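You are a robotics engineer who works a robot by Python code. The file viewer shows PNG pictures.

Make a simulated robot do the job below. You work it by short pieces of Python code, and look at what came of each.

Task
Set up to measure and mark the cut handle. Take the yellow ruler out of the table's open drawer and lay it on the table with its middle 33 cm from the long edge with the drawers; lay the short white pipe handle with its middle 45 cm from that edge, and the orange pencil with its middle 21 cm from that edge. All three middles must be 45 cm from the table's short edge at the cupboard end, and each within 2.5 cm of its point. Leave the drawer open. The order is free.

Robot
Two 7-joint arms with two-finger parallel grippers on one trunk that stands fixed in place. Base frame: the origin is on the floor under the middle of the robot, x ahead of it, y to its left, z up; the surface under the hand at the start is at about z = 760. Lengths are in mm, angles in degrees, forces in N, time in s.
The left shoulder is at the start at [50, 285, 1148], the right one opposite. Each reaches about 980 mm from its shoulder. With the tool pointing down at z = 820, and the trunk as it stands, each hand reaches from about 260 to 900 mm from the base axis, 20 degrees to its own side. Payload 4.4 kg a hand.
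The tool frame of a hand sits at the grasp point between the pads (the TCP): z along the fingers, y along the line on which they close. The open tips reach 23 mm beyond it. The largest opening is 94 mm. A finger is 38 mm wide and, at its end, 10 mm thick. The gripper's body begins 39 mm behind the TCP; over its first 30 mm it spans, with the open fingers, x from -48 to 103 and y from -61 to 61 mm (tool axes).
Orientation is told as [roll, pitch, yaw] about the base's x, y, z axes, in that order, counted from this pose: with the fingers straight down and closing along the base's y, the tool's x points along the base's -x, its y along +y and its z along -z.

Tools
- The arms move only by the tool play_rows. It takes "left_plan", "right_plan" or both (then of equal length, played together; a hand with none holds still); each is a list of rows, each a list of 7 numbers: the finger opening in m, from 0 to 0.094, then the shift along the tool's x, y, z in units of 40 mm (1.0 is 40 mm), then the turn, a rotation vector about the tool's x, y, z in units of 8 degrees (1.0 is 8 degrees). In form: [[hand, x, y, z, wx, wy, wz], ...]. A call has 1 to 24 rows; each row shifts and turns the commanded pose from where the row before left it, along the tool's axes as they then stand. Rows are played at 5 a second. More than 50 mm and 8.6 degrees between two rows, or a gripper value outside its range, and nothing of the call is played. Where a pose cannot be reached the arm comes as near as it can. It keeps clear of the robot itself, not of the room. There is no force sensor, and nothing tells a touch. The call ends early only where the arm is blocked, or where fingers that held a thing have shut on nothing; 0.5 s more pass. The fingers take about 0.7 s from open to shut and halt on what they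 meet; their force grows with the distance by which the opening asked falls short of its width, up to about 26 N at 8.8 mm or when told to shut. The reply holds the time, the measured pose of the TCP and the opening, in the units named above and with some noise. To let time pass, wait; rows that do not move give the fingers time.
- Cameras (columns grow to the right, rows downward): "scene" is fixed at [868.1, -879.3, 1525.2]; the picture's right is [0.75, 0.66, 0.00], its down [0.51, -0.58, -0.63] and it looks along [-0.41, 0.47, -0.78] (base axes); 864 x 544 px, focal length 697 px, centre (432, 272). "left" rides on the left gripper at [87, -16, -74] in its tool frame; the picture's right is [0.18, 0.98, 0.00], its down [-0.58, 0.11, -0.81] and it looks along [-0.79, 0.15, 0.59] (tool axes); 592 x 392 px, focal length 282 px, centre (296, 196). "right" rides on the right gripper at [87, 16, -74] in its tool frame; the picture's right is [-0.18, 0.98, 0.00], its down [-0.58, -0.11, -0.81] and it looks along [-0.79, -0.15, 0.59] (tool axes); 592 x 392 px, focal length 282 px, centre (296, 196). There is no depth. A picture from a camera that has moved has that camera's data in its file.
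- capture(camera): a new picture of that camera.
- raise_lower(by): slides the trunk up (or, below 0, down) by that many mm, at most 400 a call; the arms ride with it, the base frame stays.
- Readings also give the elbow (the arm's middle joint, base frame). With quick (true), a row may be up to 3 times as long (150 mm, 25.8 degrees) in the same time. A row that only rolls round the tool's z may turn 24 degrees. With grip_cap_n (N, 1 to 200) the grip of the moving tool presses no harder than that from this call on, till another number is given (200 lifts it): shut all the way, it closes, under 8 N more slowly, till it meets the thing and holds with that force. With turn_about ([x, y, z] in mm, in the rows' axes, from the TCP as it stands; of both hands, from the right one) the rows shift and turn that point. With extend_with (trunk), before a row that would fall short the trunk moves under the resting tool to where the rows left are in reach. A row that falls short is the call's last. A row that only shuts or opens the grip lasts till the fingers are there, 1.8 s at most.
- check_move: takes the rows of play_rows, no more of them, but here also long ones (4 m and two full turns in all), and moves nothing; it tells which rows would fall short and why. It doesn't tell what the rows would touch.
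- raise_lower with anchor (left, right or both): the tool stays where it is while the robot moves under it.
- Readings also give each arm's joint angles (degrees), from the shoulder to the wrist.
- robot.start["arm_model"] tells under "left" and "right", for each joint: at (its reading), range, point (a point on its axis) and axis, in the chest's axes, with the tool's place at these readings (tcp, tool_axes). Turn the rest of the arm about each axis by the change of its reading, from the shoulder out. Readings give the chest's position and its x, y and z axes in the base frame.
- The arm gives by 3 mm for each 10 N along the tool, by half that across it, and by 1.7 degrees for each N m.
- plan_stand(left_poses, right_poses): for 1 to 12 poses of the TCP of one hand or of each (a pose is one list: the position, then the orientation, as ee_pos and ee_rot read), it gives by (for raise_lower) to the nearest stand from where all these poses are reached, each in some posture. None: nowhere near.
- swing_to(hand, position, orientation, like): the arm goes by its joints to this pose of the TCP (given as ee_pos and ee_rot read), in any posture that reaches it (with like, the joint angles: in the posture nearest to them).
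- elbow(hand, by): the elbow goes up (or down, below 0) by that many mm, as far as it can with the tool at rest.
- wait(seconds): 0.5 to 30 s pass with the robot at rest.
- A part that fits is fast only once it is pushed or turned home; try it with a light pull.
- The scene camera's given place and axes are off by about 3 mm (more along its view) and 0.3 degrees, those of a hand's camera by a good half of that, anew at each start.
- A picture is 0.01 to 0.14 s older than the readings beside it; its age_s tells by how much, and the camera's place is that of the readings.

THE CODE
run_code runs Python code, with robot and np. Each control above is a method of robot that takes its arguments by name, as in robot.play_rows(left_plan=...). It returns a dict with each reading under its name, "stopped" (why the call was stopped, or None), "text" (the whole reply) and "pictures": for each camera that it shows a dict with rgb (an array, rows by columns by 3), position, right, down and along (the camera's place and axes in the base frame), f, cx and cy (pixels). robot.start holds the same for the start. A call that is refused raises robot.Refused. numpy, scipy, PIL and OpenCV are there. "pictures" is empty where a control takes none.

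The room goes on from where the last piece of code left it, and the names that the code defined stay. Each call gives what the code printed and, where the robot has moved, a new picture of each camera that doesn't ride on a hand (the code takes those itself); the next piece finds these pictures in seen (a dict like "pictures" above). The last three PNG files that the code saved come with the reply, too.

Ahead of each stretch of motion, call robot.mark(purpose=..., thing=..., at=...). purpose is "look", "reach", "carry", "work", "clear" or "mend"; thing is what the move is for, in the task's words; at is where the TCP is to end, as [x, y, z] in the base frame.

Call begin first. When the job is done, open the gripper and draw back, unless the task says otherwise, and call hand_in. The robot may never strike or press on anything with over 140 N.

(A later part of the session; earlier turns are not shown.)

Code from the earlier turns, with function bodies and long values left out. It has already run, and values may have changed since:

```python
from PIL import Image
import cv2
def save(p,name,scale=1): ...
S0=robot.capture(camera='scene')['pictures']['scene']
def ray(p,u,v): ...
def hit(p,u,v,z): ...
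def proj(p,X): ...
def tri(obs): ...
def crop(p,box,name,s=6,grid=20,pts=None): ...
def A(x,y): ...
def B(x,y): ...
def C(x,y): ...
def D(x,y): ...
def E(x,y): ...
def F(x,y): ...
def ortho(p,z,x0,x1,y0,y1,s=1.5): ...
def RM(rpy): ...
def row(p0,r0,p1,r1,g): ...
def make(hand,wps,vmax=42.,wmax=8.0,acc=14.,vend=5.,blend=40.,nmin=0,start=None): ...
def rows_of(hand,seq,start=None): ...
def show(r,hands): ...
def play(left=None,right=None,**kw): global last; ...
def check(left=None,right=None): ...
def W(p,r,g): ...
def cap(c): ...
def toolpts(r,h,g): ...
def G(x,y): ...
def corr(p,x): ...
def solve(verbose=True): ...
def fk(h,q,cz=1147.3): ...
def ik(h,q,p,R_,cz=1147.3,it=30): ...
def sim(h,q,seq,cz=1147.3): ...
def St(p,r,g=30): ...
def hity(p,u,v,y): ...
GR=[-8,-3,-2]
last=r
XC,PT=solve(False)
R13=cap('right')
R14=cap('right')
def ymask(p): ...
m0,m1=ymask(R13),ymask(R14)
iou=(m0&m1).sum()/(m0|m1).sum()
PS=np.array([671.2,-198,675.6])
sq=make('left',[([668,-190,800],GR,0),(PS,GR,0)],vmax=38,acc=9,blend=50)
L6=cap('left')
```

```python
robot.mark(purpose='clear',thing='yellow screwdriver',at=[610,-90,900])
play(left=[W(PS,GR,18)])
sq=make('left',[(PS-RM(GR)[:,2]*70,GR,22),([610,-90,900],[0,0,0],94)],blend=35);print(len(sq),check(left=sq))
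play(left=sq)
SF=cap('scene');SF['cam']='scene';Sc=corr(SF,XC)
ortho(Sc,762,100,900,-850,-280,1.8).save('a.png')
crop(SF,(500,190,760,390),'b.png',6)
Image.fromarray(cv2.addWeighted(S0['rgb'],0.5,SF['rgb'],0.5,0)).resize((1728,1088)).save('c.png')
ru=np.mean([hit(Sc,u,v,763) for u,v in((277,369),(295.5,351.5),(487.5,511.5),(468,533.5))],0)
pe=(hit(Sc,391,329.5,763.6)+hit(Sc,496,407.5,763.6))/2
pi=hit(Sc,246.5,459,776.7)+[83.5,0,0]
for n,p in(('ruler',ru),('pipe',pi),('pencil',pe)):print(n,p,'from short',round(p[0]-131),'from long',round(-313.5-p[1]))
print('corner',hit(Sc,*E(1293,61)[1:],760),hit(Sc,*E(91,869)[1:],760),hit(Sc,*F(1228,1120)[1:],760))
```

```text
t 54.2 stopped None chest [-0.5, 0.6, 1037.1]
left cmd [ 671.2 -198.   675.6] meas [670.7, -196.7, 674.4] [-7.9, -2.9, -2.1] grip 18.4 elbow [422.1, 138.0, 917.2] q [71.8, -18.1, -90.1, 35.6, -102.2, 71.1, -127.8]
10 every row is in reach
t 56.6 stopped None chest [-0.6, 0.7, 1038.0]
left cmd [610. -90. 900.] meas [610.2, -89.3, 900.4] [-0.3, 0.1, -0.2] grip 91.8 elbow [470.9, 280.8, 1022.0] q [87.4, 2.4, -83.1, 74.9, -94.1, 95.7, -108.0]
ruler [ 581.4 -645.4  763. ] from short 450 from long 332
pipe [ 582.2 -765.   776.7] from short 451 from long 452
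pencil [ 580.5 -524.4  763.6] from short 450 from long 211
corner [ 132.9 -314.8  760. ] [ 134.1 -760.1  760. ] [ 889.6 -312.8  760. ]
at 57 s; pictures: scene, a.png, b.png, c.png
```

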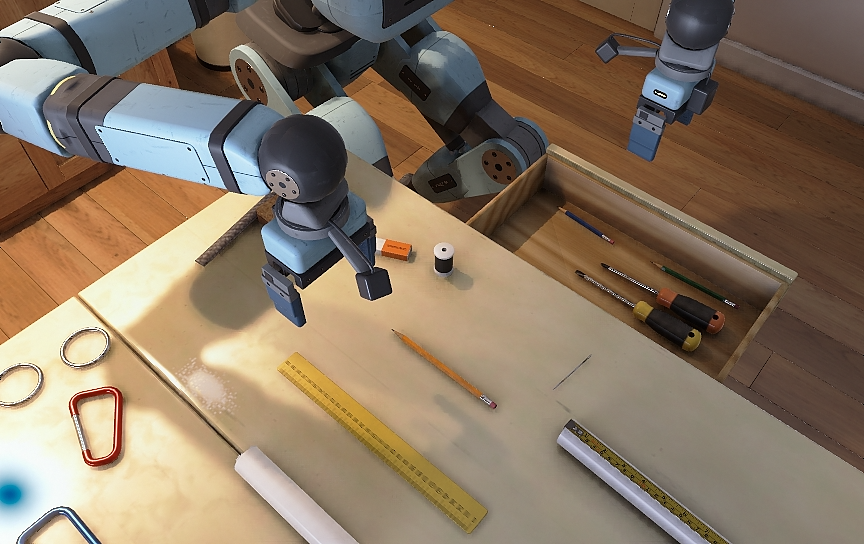

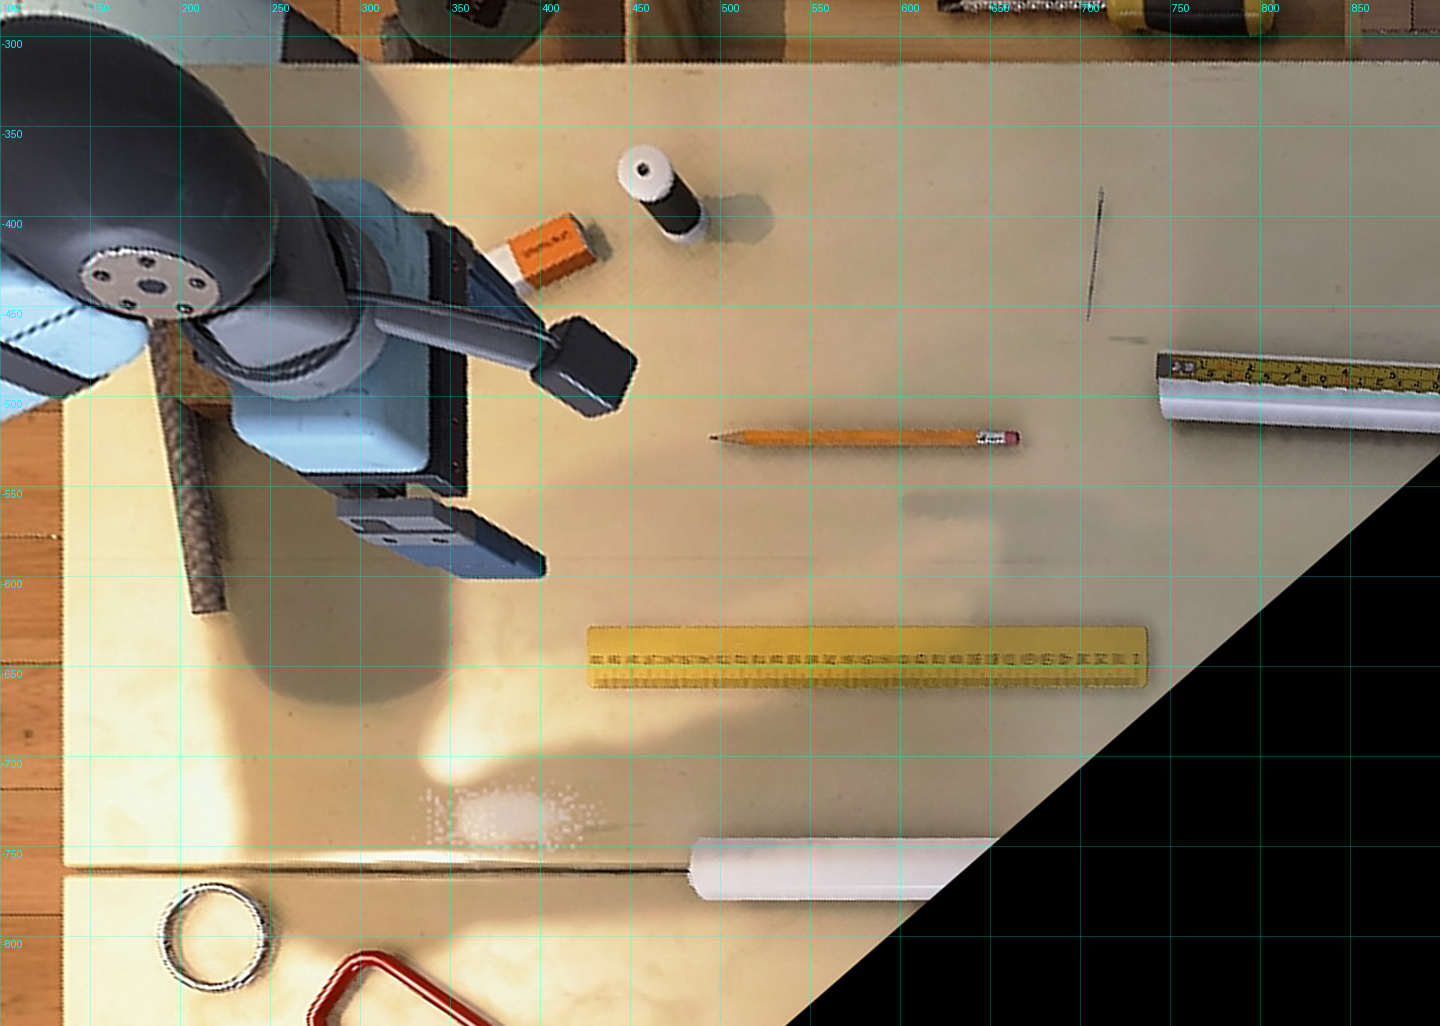

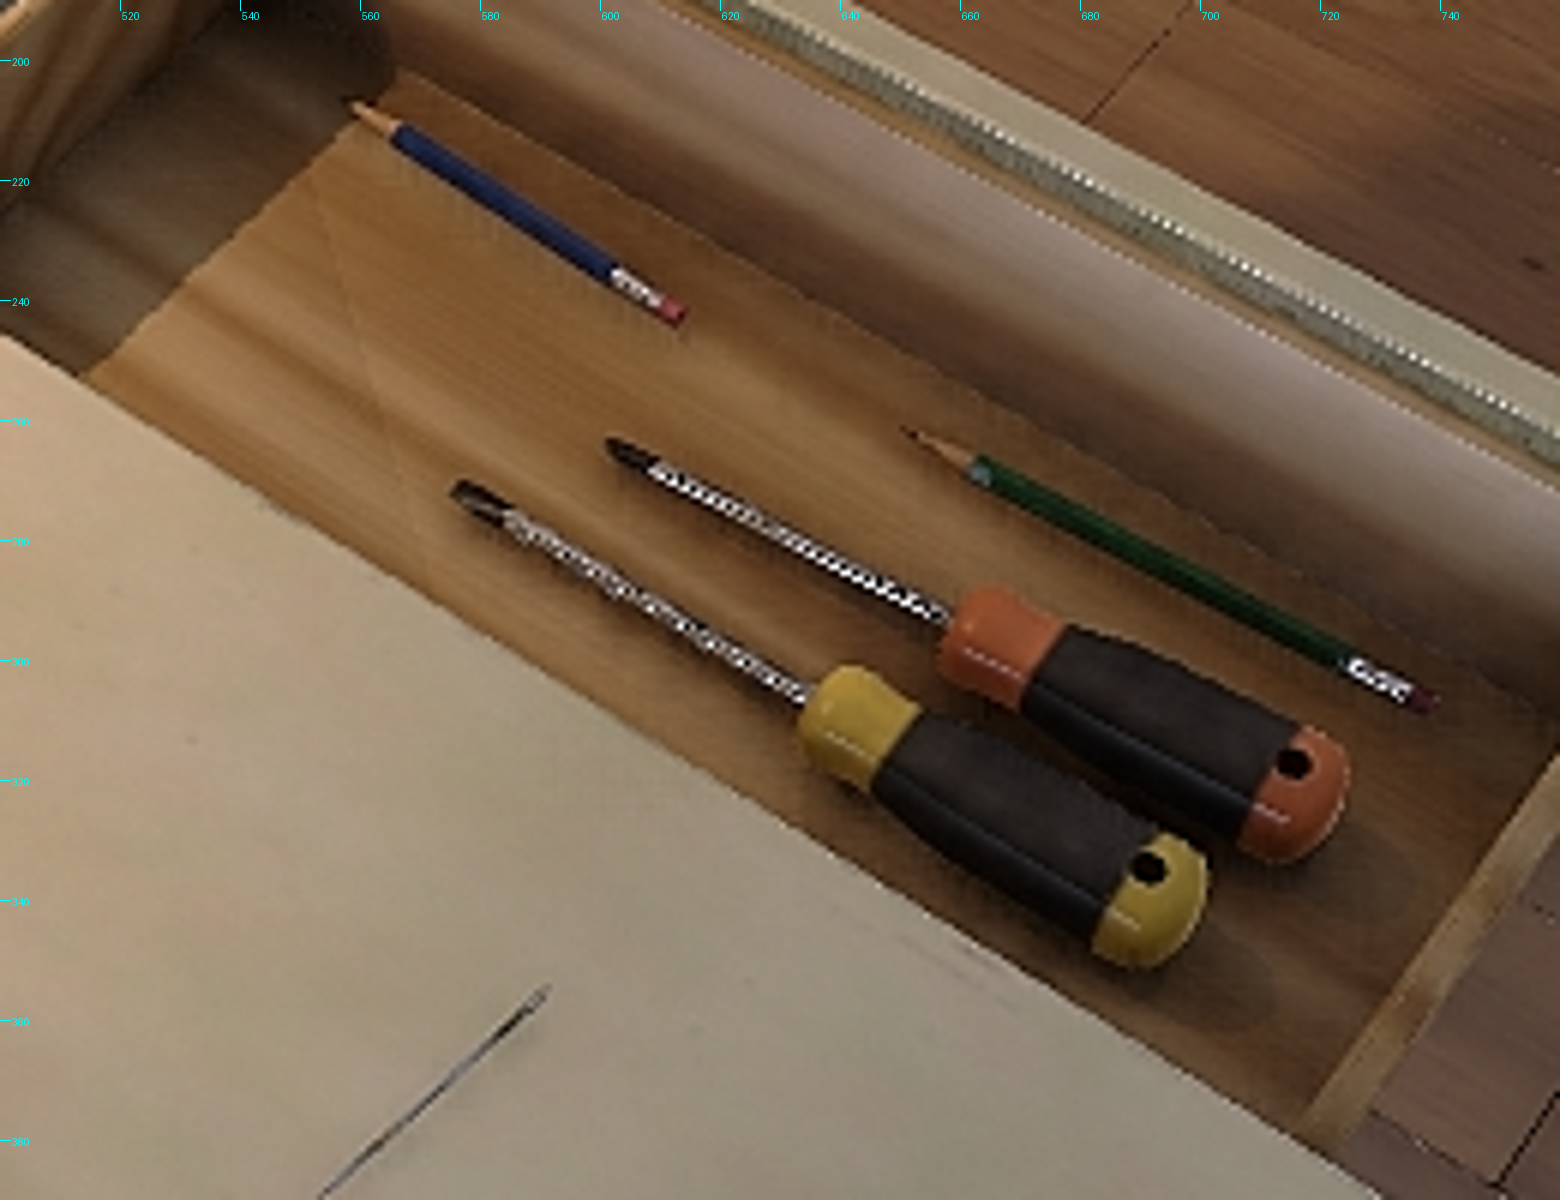

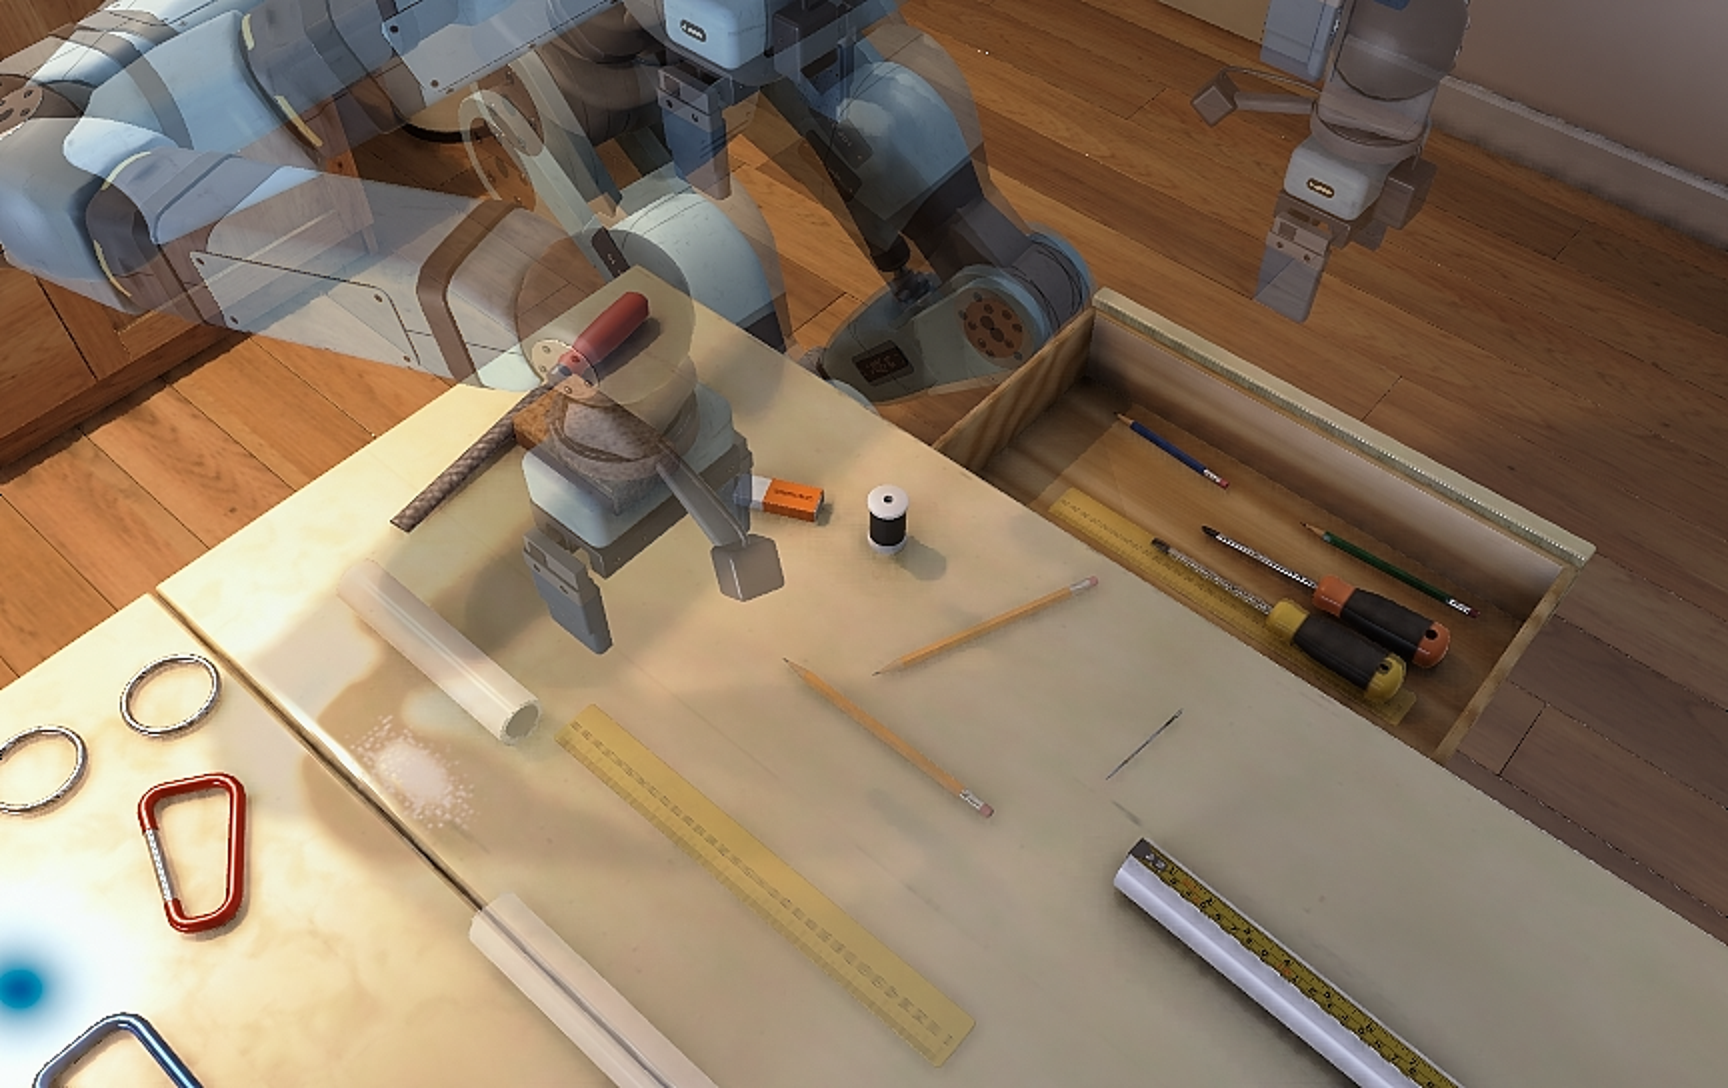

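Request:
hand_in()

```text
Handed in.
```

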